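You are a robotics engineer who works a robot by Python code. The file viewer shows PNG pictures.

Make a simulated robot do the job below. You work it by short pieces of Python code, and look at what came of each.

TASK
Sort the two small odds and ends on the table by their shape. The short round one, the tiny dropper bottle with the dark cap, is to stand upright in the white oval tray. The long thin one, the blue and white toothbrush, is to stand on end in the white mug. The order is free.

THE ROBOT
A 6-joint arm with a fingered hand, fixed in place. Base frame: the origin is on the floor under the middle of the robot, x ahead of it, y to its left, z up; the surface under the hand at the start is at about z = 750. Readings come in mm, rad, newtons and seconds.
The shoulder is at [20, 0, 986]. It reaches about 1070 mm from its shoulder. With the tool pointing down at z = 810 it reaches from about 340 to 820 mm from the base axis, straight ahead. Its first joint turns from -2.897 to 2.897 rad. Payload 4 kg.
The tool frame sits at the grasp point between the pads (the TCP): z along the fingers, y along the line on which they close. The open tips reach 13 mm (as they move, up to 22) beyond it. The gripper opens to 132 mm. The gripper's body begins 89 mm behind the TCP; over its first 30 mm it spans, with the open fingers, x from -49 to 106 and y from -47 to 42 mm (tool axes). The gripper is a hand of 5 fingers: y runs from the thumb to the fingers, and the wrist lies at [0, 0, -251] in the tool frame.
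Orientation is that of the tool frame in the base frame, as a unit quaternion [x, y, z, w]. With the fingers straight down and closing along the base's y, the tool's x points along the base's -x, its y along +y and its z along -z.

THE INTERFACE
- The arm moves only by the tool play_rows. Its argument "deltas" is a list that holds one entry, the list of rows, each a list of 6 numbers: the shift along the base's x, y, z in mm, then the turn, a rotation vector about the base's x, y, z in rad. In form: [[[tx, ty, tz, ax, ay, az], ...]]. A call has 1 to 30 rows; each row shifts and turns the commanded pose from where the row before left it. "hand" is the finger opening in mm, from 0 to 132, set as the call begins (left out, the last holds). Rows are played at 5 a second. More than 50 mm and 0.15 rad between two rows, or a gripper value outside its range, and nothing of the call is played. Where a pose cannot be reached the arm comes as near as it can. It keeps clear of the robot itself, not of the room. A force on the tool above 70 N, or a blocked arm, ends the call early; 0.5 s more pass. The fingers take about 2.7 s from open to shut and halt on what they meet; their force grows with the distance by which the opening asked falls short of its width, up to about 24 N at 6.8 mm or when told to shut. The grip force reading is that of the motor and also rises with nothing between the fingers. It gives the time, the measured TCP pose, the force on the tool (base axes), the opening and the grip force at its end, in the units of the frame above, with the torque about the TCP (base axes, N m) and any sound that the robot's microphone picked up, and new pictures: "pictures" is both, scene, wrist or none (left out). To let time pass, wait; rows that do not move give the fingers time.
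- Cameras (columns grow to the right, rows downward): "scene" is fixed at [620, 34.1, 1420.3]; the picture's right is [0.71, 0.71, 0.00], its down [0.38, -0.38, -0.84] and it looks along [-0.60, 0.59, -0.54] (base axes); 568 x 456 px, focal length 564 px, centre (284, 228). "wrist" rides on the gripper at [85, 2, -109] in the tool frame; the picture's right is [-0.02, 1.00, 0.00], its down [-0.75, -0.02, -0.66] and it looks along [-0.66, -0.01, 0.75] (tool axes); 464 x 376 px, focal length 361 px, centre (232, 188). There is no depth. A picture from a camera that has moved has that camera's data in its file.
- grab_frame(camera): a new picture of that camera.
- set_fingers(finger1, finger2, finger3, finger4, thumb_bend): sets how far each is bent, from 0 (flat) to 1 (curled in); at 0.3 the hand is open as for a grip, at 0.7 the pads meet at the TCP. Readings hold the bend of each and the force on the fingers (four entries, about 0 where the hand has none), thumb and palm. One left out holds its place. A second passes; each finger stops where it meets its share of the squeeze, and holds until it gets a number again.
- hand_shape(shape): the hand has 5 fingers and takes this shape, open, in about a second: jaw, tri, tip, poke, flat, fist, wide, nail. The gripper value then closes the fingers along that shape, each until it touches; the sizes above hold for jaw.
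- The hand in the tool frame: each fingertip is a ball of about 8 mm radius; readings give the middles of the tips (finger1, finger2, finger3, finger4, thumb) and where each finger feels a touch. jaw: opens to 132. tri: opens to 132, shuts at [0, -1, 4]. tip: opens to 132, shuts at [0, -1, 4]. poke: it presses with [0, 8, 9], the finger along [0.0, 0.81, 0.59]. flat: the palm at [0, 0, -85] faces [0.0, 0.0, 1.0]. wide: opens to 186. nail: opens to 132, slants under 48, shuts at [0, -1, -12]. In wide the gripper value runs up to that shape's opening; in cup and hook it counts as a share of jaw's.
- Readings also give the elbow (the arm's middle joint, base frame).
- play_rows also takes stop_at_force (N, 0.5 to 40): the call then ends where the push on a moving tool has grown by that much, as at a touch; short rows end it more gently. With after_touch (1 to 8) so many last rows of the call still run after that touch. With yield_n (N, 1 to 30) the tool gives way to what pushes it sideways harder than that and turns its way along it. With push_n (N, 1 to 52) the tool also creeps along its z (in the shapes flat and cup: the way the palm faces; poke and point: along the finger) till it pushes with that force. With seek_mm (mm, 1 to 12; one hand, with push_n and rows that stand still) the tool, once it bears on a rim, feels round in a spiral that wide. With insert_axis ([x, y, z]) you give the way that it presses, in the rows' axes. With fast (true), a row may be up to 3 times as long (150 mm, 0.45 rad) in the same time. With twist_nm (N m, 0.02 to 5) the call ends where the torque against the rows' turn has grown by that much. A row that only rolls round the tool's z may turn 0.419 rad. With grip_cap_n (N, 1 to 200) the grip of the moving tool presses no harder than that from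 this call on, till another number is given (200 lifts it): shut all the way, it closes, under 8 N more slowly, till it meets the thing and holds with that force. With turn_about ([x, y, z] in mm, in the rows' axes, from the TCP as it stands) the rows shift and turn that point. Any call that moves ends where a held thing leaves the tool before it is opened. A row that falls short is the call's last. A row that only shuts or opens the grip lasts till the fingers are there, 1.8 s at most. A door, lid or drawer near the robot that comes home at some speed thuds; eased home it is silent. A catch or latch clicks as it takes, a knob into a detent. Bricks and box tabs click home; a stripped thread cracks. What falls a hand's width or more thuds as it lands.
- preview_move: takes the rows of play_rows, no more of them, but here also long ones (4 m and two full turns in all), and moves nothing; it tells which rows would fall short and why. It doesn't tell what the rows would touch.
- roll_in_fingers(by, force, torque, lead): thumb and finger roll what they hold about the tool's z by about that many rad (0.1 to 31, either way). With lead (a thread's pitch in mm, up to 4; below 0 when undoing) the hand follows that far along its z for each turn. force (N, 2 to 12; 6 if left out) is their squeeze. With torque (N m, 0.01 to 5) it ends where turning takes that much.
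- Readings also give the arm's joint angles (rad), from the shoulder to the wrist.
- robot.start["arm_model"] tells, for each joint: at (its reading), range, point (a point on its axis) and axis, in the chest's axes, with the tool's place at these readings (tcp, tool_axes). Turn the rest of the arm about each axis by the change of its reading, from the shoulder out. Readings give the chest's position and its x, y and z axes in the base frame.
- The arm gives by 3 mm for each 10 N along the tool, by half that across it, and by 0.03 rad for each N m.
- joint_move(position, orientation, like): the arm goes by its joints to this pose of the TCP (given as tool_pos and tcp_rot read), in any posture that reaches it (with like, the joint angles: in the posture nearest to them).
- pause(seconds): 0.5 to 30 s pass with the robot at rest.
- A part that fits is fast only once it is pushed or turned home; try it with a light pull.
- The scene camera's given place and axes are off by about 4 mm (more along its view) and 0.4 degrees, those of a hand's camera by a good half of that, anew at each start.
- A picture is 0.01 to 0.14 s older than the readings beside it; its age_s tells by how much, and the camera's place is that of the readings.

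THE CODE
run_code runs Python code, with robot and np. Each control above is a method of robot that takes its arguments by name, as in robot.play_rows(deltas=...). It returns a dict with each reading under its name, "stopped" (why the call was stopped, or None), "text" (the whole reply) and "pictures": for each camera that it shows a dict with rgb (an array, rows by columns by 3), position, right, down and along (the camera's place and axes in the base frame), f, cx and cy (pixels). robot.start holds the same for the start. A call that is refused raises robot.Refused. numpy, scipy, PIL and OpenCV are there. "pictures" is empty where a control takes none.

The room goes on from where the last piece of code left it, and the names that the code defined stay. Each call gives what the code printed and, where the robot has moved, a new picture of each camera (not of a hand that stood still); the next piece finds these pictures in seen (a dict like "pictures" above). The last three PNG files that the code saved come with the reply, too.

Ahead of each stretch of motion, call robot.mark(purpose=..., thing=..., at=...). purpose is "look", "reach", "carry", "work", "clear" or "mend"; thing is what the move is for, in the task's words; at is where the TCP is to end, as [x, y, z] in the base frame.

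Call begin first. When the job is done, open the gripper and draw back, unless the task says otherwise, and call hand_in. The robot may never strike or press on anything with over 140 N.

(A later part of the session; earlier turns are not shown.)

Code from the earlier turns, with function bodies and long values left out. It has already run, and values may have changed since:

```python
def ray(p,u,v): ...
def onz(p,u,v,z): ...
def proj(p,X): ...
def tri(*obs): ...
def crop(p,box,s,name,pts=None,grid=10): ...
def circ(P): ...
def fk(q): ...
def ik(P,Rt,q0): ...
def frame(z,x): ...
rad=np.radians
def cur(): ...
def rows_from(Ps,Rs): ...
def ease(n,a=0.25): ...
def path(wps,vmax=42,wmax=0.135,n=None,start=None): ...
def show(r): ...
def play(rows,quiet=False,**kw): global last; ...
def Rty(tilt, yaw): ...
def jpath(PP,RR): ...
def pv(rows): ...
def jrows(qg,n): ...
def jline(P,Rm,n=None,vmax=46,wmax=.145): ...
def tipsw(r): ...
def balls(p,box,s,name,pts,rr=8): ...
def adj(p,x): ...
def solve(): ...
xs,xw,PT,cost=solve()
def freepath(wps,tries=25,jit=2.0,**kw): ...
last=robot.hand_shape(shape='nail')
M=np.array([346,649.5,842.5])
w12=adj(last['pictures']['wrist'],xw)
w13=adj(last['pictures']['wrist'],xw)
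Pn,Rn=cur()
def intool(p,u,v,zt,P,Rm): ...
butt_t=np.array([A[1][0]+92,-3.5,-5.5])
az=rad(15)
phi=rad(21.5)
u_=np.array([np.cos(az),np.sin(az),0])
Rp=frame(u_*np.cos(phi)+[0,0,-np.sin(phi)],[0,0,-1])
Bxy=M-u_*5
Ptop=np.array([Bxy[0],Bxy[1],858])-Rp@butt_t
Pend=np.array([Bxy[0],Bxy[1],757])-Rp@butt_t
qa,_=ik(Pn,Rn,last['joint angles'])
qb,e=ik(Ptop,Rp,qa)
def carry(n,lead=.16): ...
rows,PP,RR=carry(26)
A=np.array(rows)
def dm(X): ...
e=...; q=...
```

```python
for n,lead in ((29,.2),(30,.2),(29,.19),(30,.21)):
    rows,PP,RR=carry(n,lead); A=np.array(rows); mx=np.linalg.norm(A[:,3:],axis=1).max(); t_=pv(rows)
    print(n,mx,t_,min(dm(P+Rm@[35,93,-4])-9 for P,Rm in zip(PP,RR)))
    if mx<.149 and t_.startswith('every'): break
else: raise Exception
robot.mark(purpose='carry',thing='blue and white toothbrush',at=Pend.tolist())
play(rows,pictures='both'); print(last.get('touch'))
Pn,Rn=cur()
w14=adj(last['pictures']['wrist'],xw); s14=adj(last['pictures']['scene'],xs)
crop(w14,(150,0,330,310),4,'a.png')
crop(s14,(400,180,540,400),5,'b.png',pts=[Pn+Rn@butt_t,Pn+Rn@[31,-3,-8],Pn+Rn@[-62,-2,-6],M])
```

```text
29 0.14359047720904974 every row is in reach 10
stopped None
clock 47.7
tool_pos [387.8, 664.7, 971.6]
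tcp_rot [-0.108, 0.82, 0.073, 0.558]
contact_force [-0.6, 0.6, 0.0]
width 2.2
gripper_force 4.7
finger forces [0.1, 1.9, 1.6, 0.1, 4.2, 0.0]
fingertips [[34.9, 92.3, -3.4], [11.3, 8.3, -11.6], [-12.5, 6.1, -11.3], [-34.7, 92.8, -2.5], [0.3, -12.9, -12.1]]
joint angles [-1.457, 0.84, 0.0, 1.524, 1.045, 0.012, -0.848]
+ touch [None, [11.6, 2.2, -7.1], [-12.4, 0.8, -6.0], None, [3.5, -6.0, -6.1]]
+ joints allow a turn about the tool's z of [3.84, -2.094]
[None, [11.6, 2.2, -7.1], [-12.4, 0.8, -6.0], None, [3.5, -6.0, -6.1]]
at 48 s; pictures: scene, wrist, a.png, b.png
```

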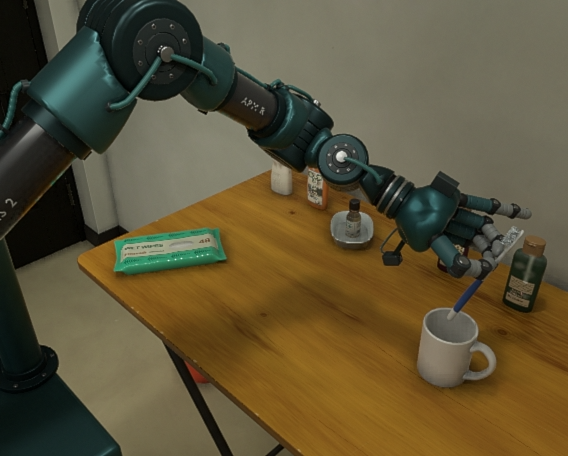

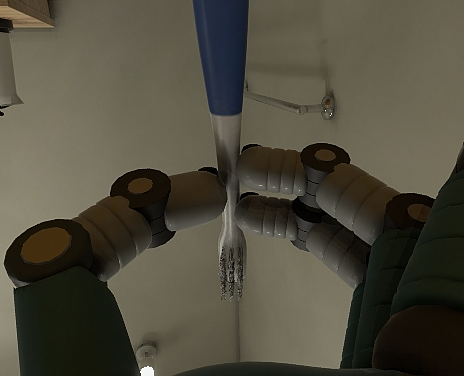

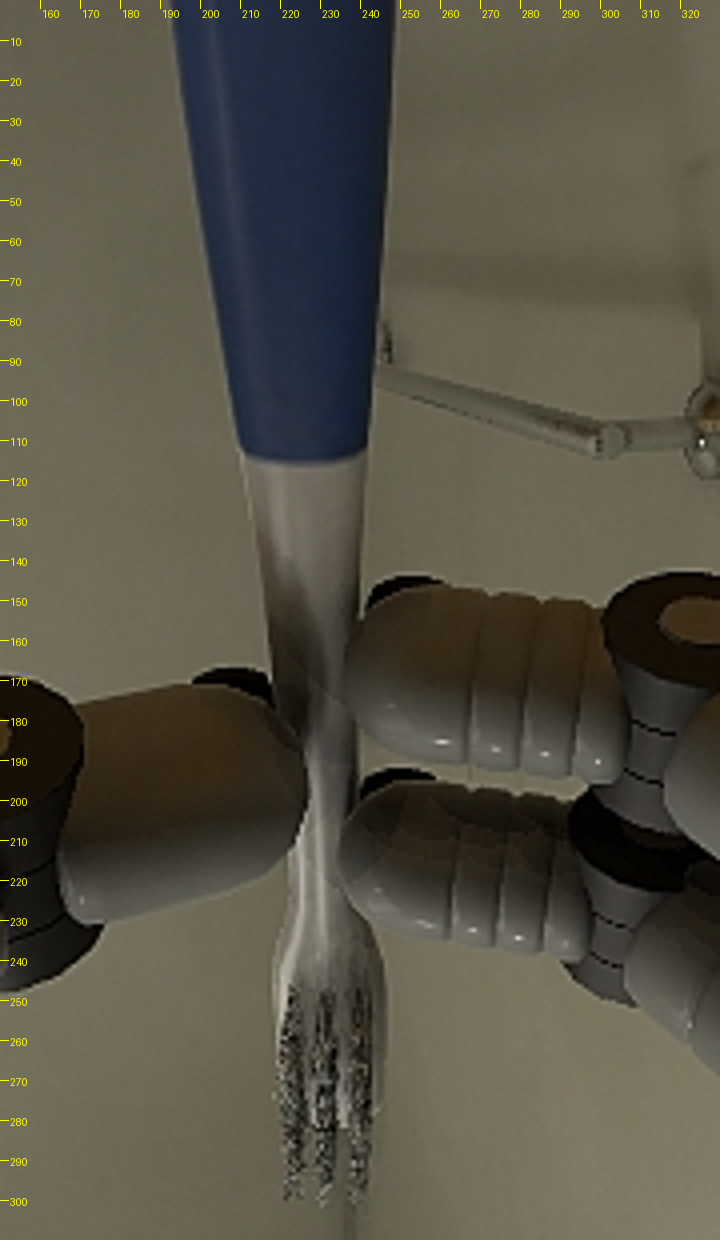

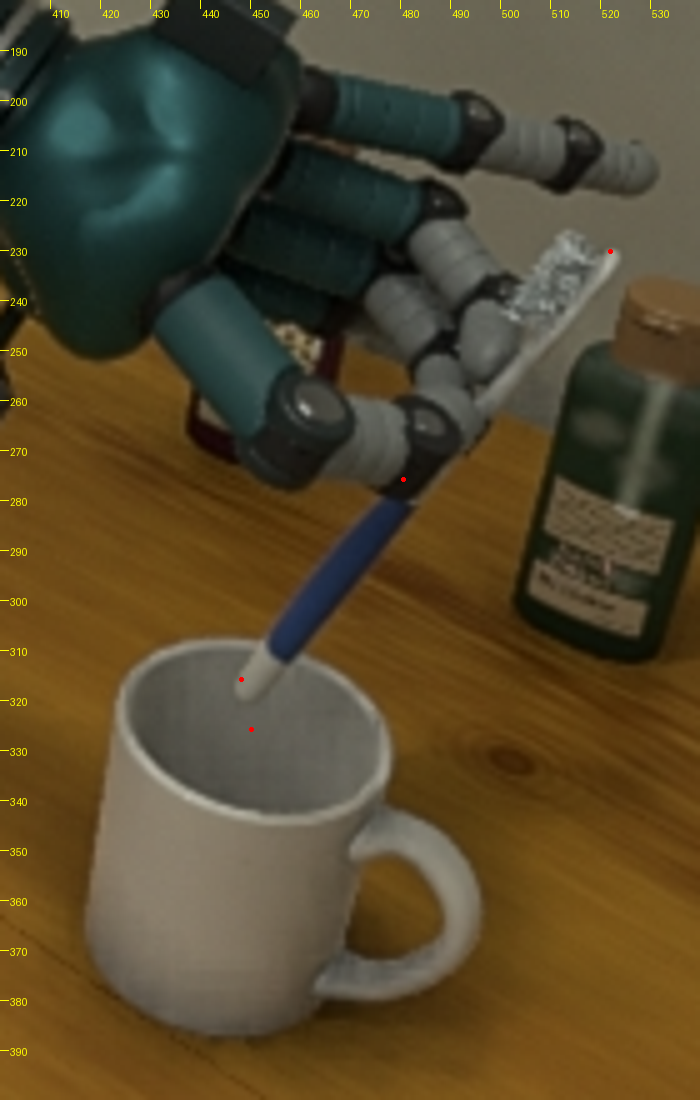

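```python
Pn,Rn=cur(); Pm=np.array([*(Ptop-u_*2)[:2],890.])
rows,PP,RR=freepath([(Pm,Rp)],vmax=15)
play(rows,pictures='both'); print(last.get('touch'))
Pn,Rn=cur()
w15=adj(last['pictures']['wrist'],xw); s15=adj(last['pictures']['scene'],xs)
ring=[M+[39*np.cos(t),39*np.sin(t),0] for t in np.linspace(0,6.28,36)]
crop(w15,(0,0,464,376),3,'a.png',pts=ring,grid=20)
crop(s15,(390,220,540,400),6,'b.png',pts=[Pn+Rn@butt_t,Pn+Rn@[31,-3,-8],Pn+Rn@[-62,-2,-6],M])
```

```text
try 0 6 rows
stopped None
clock 49.3
tool_pos [386.7, 662.8, 889.6]
tcp_rot [-0.109, 0.819, 0.075, 0.559]
contact_force [-0.2, -0.2, 0.1]
width 2.2
gripper_force 4.5
finger forces [0.1, 1.8, 1.6, 0.0, 4.2, 0.1]
fingertips [[34.9, 92.3, -3.4], [11.3, 8.3, -11.6], [-12.5, 6.1, -11.3], [-34.7, 92.8, -2.5], [0.3, -12.9, -12.1]]
joint angles [-1.461, 0.962, 0.0, 1.55, 1.052, -0.059, -0.716]
+ touch [None, [11.4, 1.7, -6.6], [-13.2, 1.0, -5.6], None, [2.7, -6.4, -6.3]]
+ joints allow a turn about the tool's z of [3.665, -2.269]
[None, [11.4, 1.7, -6.6], [-13.2, 1.0, -5.6], None, [2.7, -6.4, -6.3]]
at 49 s; pictures: scene, wrist, a.png, b.png
```

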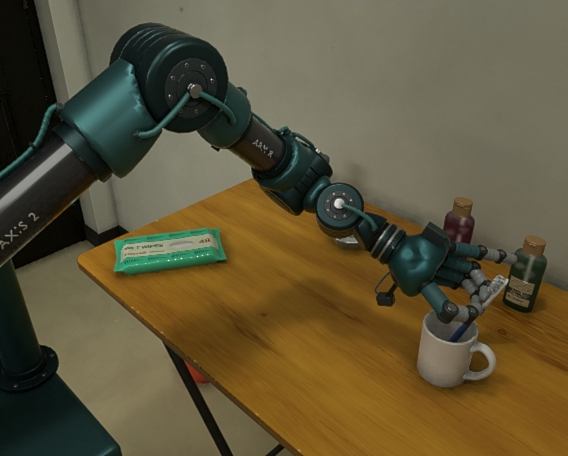

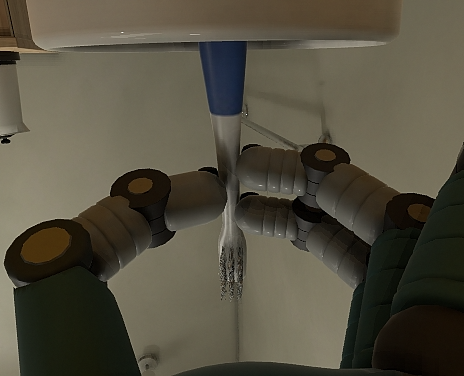

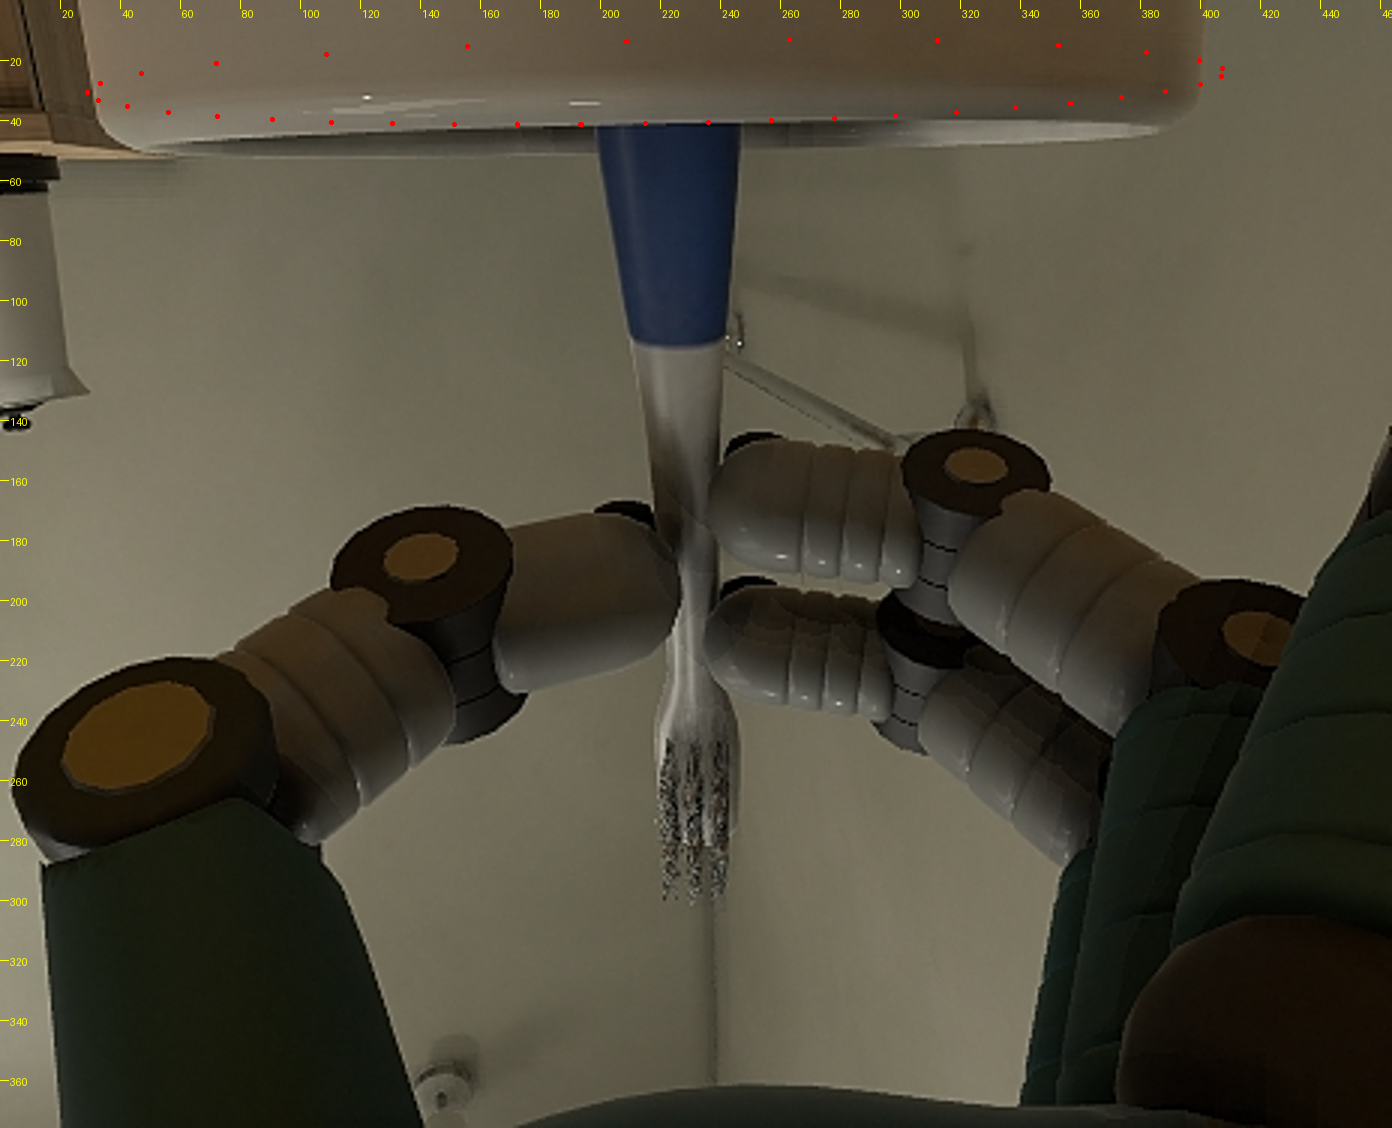

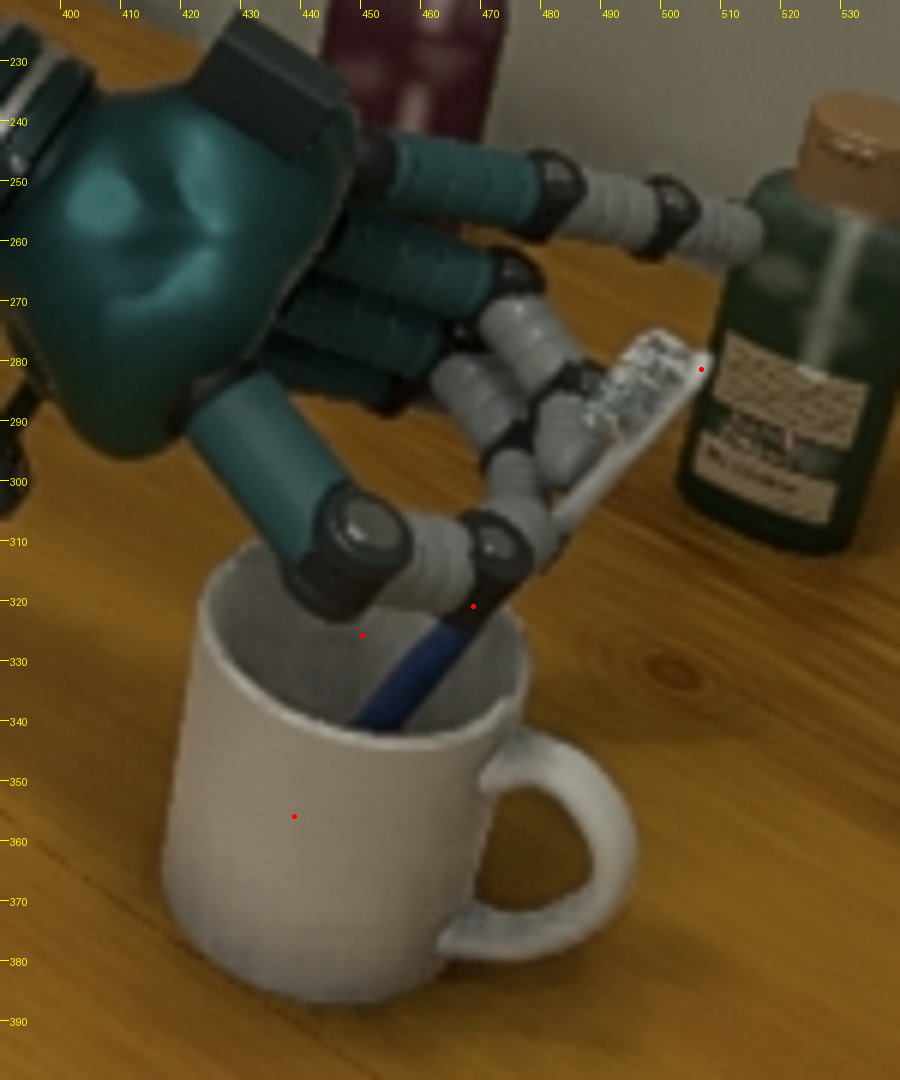

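```python
rows=[[0,0,-3.5,0,0,0]]*4+[[0,0,-1.5,0,0,0]]*8
t_=pv(rows); print(t_)
if t_.startswith('every'):
    play(rows,stop_at_force=1.2,pictures='both'); print(last.get('touch'))
    Pn,Rn=cur(); print('butt',Pn+Rn@butt_t)
    w16=adj(last['pictures']['wrist'],xw); s16=adj(last['pictures']['scene'],xs)
    crop(w16,(150,60,330,330),4,'a.png')
    crop(s16,(390,220,540,400),6,'b.png',pts=[Pn+Rn@butt_t,Pn+Rn@[31,-3,-8],Pn+Rn@[-62,-2,-6],M])
```

```text
every row is in reach
stopped stopped in row 8: the force on the tool changed by as much as was asked; the commanded pose now lies on the row's line, as far along as the tool got
clock 51.4
tool_pos [387.7, 663.3, 874.4]
tcp_rot [-0.109, 0.819, 0.074, 0.558]
contact_force [0.3, -0.5, -0.4]
width 2.1
gripper_force 4.9
finger forces [0.0, 2.5, 1.8, 0.0, 5.1, 0.0]
fingertips [[34.9, 92.3, -3.4], [11.3, 8.3, -11.6], [-12.5, 6.1, -11.3], [-34.7, 92.8, -2.5], [0.3, -12.9, -12.1]]
joint angles [-1.457, 0.99, 0.0, 1.545, 1.051, -0.072, -0.7]
+ touch [None, [12.8, 1.4, -6.7], [-12.2, 2.1, -5.3], None, [3.0, -5.9, -4.8]]
+ joints allow a turn about the tool's z of [3.665, -2.269]
+ stopped in row 8 the force on the tool changed by as much as was asked; the commanded pose now lies on the row's line, as far along as the tool got
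[None, [12.8, 1.4, -6.7], [-12.2, 2.1, -5.3], None, [3.0, -5.9, -4.8]]
butt [340.28732181 646.79096644 762.09147504]
at 51 s; pictures: scene, wrist, a.png, b.png
```

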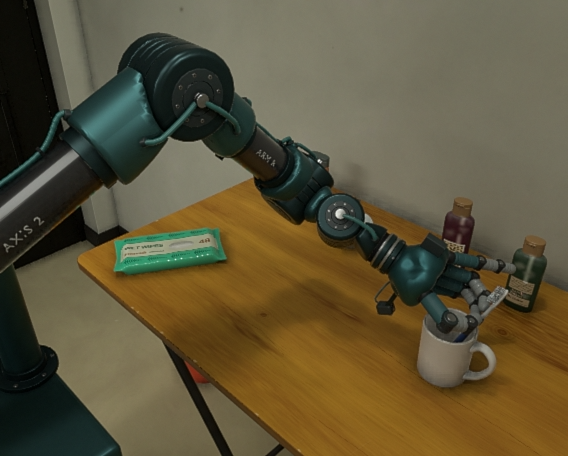

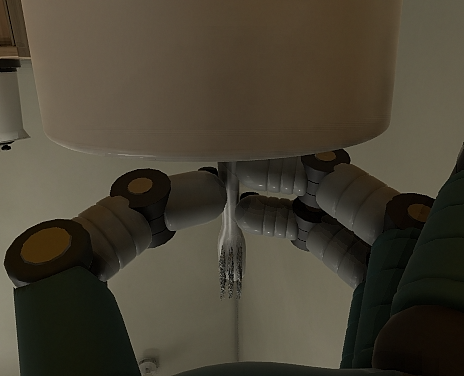

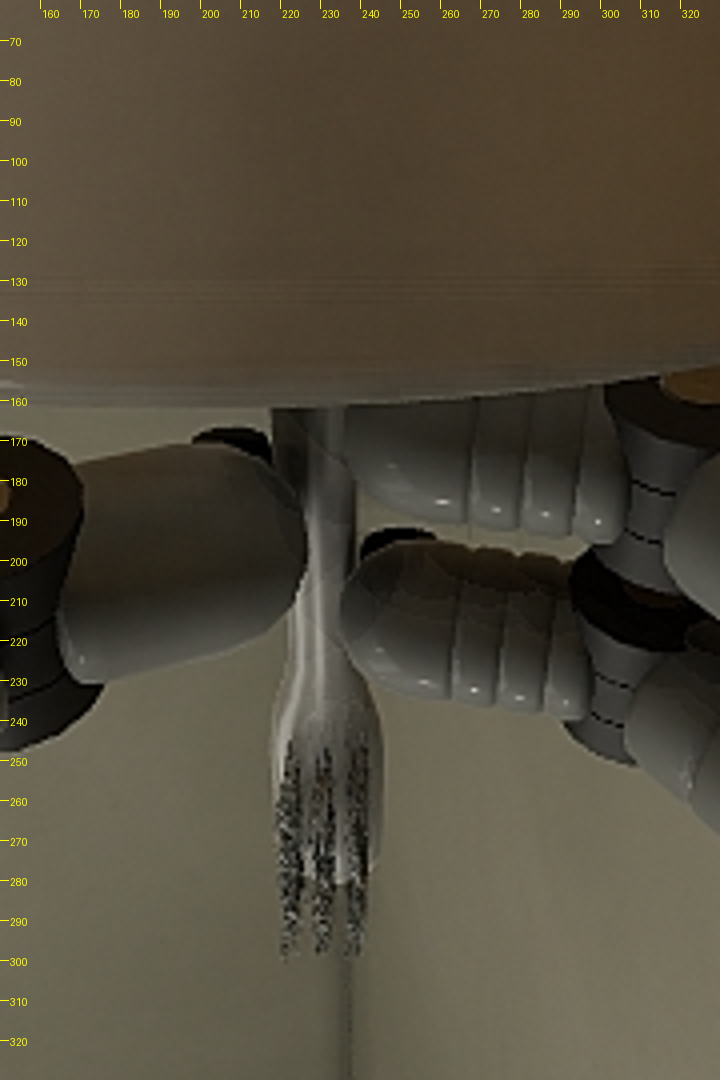

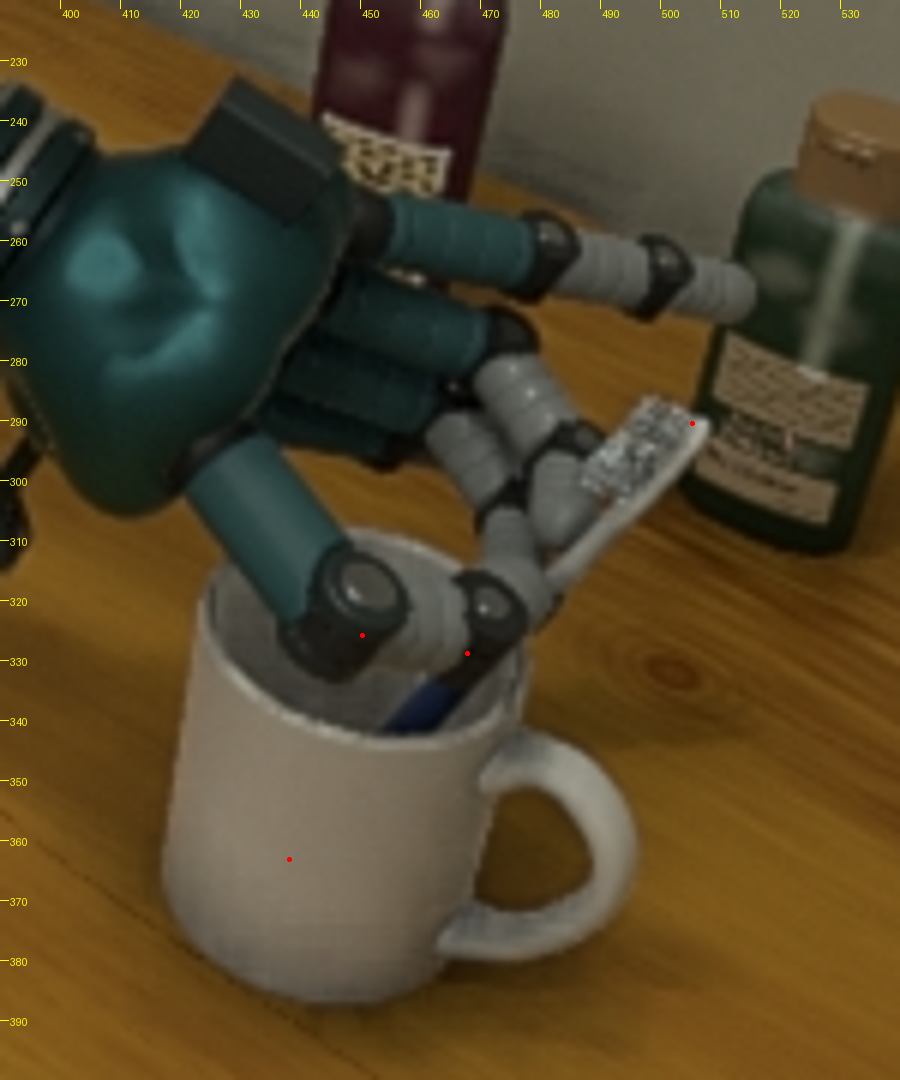

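```python
Pn,Rn=cur(); zt_=Rn[:,2]
P1=Pn-zt_*32+[0,0,2]; P2=Pn-zt_*115+[0,-10,55]
rows,PP,RR=freepath([(P1,Rn),(P2,Rn)],vmax=24,jit=.7); print(np.round(PP))
robot.mark(purpose='clear',thing='blue and white toothbrush',at=P2.tolist())
play([[0]*6]*2,hand=22,pictures='scene'); print(last.get('touch'))
crop(adj(last['pictures']['scene'],xs),(390,220,540,400),6,'a.png')
if max(last['finger forces'])<0.6:
    play(rows,pictures='both')
    crop(adj(last['pictures']['scene'],xs),(390,220,540,400),6,'b.png')
```

```text
try 0 7 rows
[[388. 663. 874.]
 [378. 661. 878.]
 [357. 655. 890.]
 [338. 648. 904.]
 [320. 642. 921.]
 [303. 635. 940.]
 [289. 628. 962.]
 [284. 625. 971.]]
stopped None
clock 53.1
tool_pos [386.0, 662.9, 872.9]
tcp_rot [-0.109, 0.819, 0.074, 0.558]
contact_force [0.9, -0.8, -0.4]
width 22.1
gripper_force 0.1
finger forces [0.1, 0.0, 0.0, 0.1, 0.1, 0.1]
fingertips [[35.4, 101.7, -11.9], [12.0, 19.5, -10.5], [-11.7, 18.9, -11.4], [-34.7, 101.5, -13.1], [0.1, -20.6, -13.2]]
joint angles [-1.459, 0.988, 0.0, 1.546, 1.051, -0.073, -0.696]
+ mean force [-0.11, 0.33, -0.07]
+ joints allow a turn about the tool's z of [3.665, -2.269]
None
stopped None
clock 54.9
tool_pos [284.1, 625.5, 968.8]
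tcp_rot [-0.109, 0.819, 0.075, 0.558]
contact_force [0.6, -0.2, 0.7]
width 22.1
gripper_force 0.1
finger forces [0.0, 0.1, 0.1, 0.1, 0.0, 0.1]
fingertips [[35.4, 101.7, -11.9], [12.0, 19.5, -10.5], [-11.7, 18.9, -11.4], [-34.7, 101.5, -13.1], [0.6, -21.9, -12.6]]
joint angles [-1.641, 0.77, 0.0, 1.735, 1.155, 0.072, -0.658]
+ joints allow a turn about the tool's z of [3.665, -2.269]
at 55 s; pictures: scene, wrist, a.png, b.png
```

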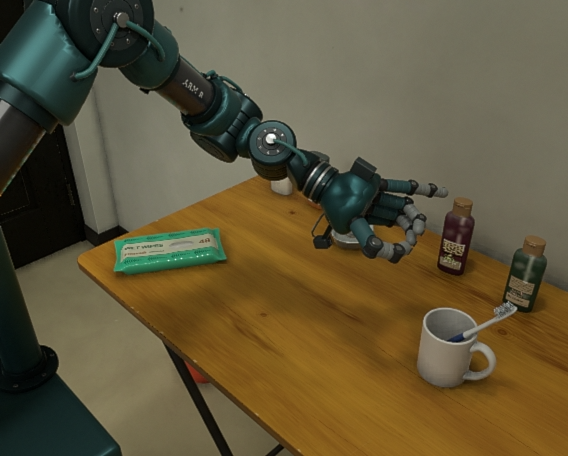

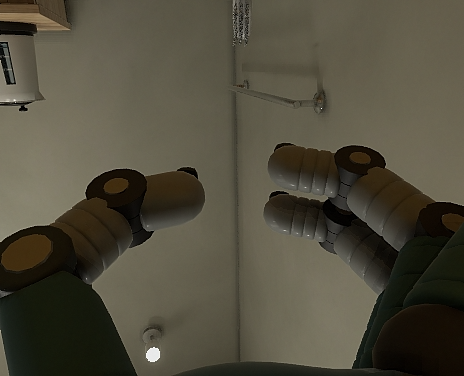

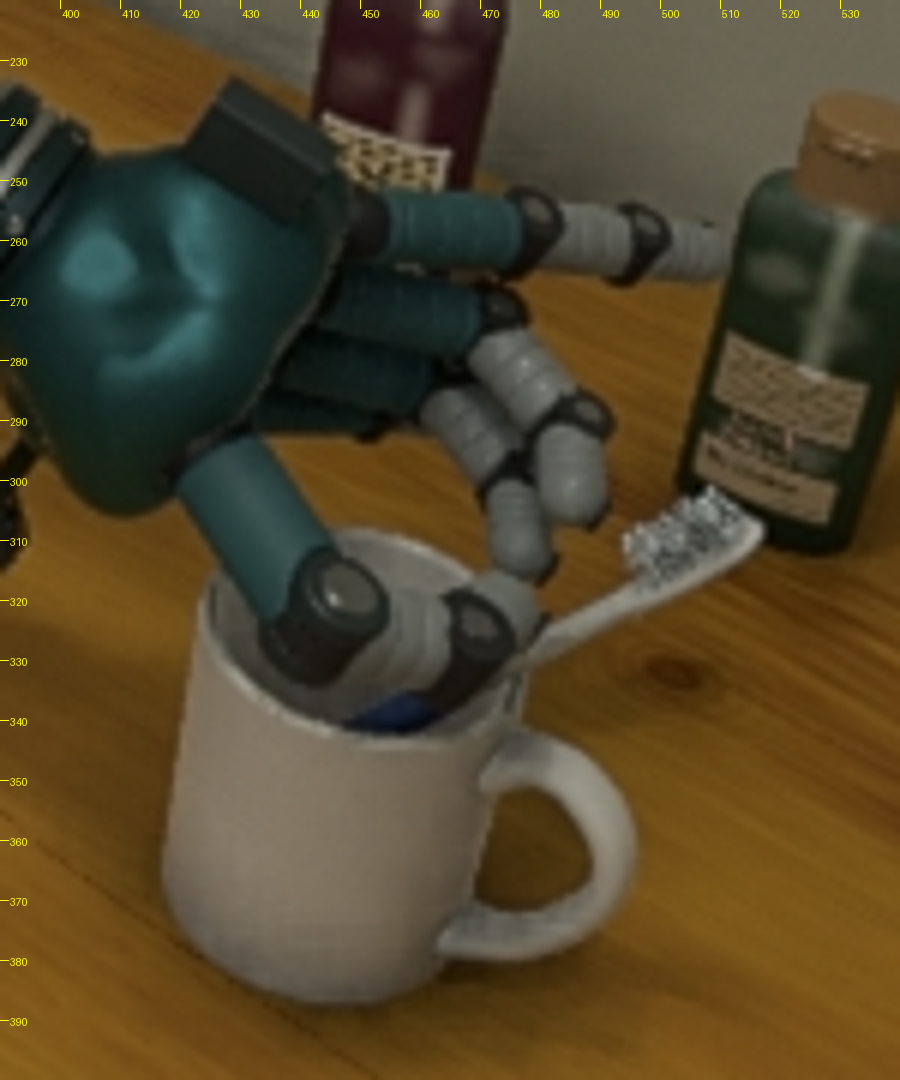

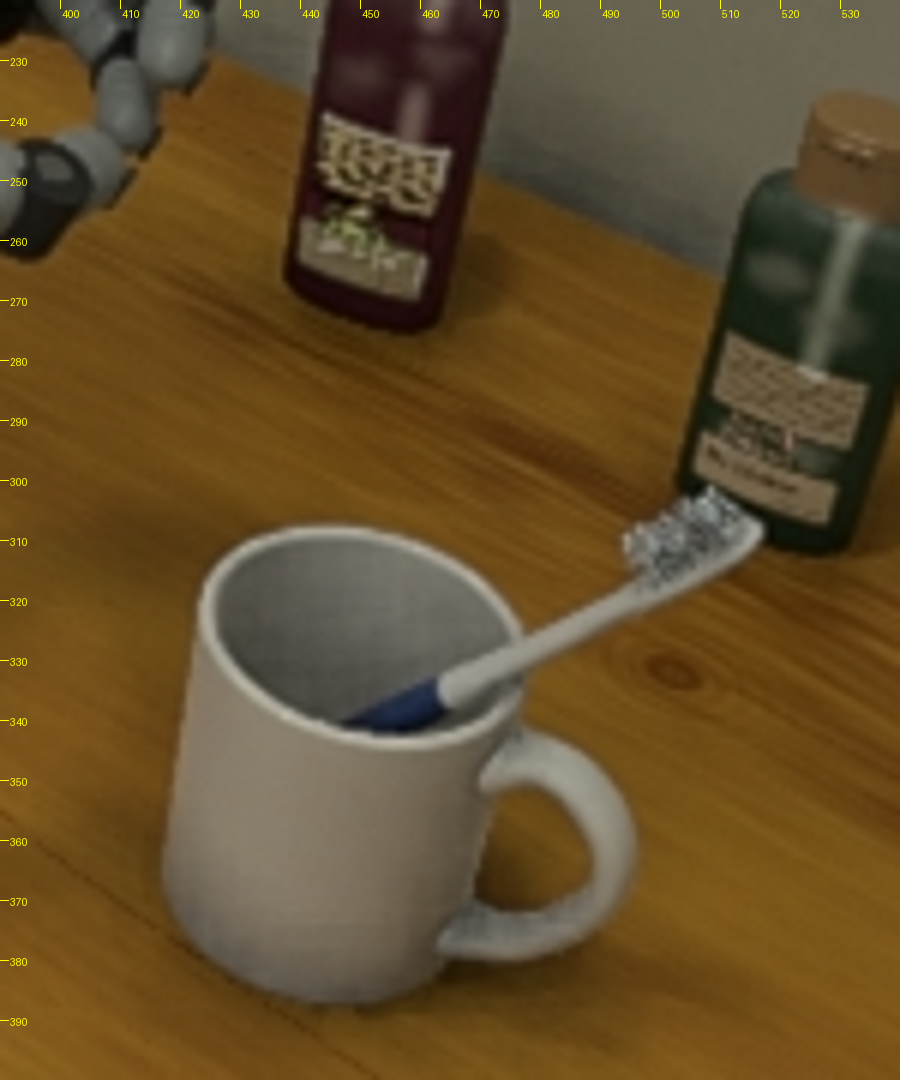

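```python
s17=adj(seen['scene'],xs); w17=adj(seen['wrist'],xw)
crop(w17,(215,0,275,60),12,'a.png')
Hd,e=tri((s17,516.5,308),(w17,241,38)); print('head',Hd,e)
# blue edge: 94 mm from the head along its scene ray
o,dd=ray(s17,463.5,335.5); ts=np.linspace(600,1100,5001); X=o+ts[:,None]*dd; D=np.linalg.norm(X-Hd,axis=1)
for i in np.where(np.diff(np.sign(D-94)))[0]:
    a=(Hd-X[i])/94; print('blue edge',X[i].round(0),'lean',np.degrees(np.arccos(a[2])).round(1),'butt',(Hd-a*186).round(0))
Pn,Rn=cur(); P2=Pn+[-25,-70,80]
rows,PP,RR=freepath([(P2,Rn)],vmax=22)
robot.mark(purpose='clear',thing='blue and white toothbrush',at=P2.tolist())
play(rows,hand=100,pictures='scene')
crop(adj(last['pictures']['scene'],xs),(255,130,560,400),4,'b.png',grid=20)
```

```text
head [423.6 670.1 912.5] [0.2, 0.2]
blue edge [397. 580. 903.] lean 84.5 butt [370. 493. 895.]
blue edge [369. 649. 839.] lean 38.7 butt [315. 628. 767.]
try 0 6 rows
stopped None
clock 56.6
tool_pos [259.6, 555.9, 1052.0]
tcp_rot [-0.11, 0.819, 0.075, 0.558]
contact_force [0.1, -0.6, 1.0]
width 97.6
gripper_force 0.0
finger forces [0.0, 0.0, 0.0, 0.0, 0.1, 0.0]
fingertips [[35.4, 101.7, -11.9], [11.8, 58.6, 5.6], [-12.8, 58.2, 6.7], [-34.7, 101.5, -13.1], [-0.4, -59.2, 1.9]]
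joint angles [-1.703, 0.538, 0.0, 1.927, 1.196, 0.134, -0.677]
+ joints allow a turn about the tool's z of [3.665, -2.269]
at 57 s; pictures: scene, wrist, a.png, b.png
```

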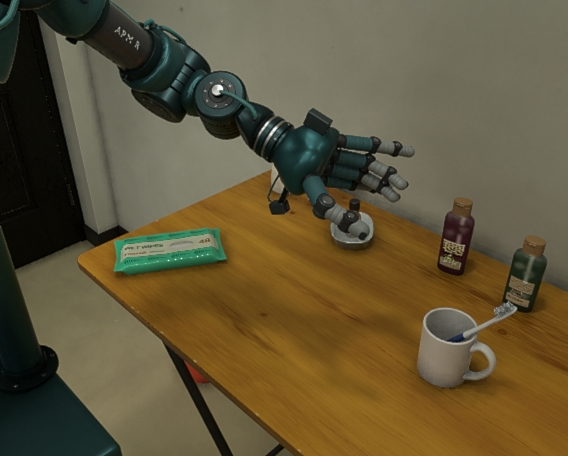

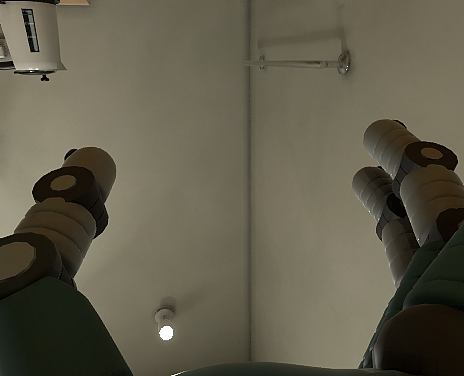

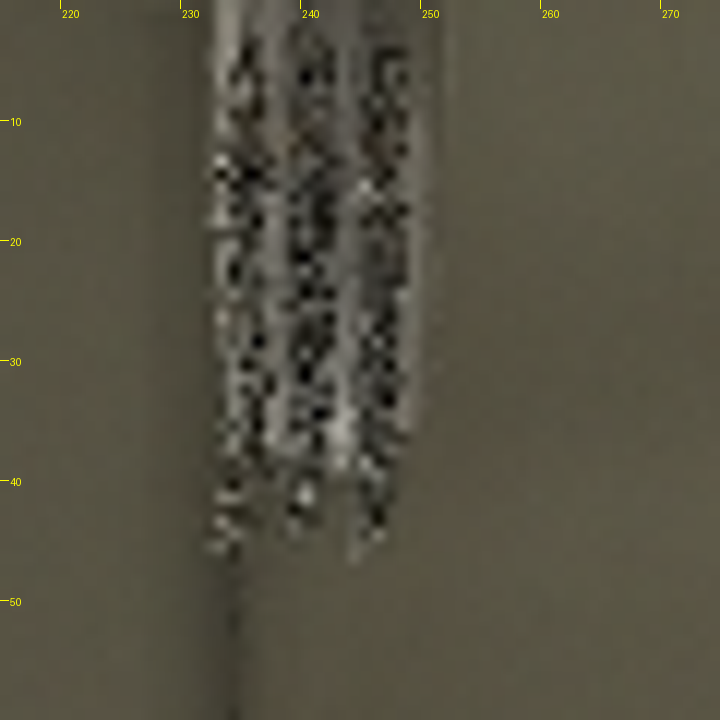

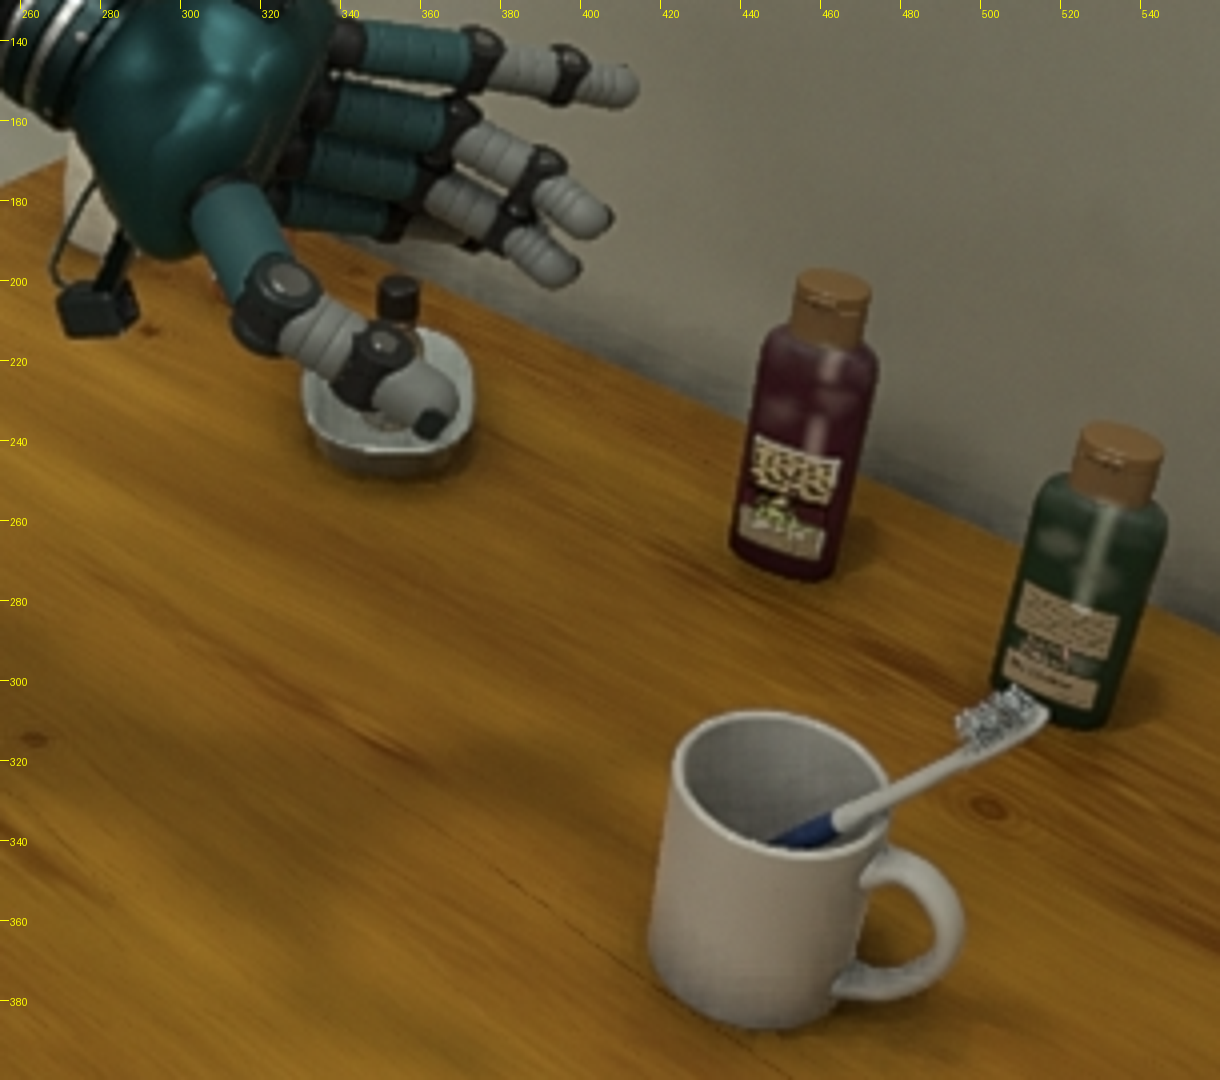

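Request:
hand_in()

```text
Handed in.
```

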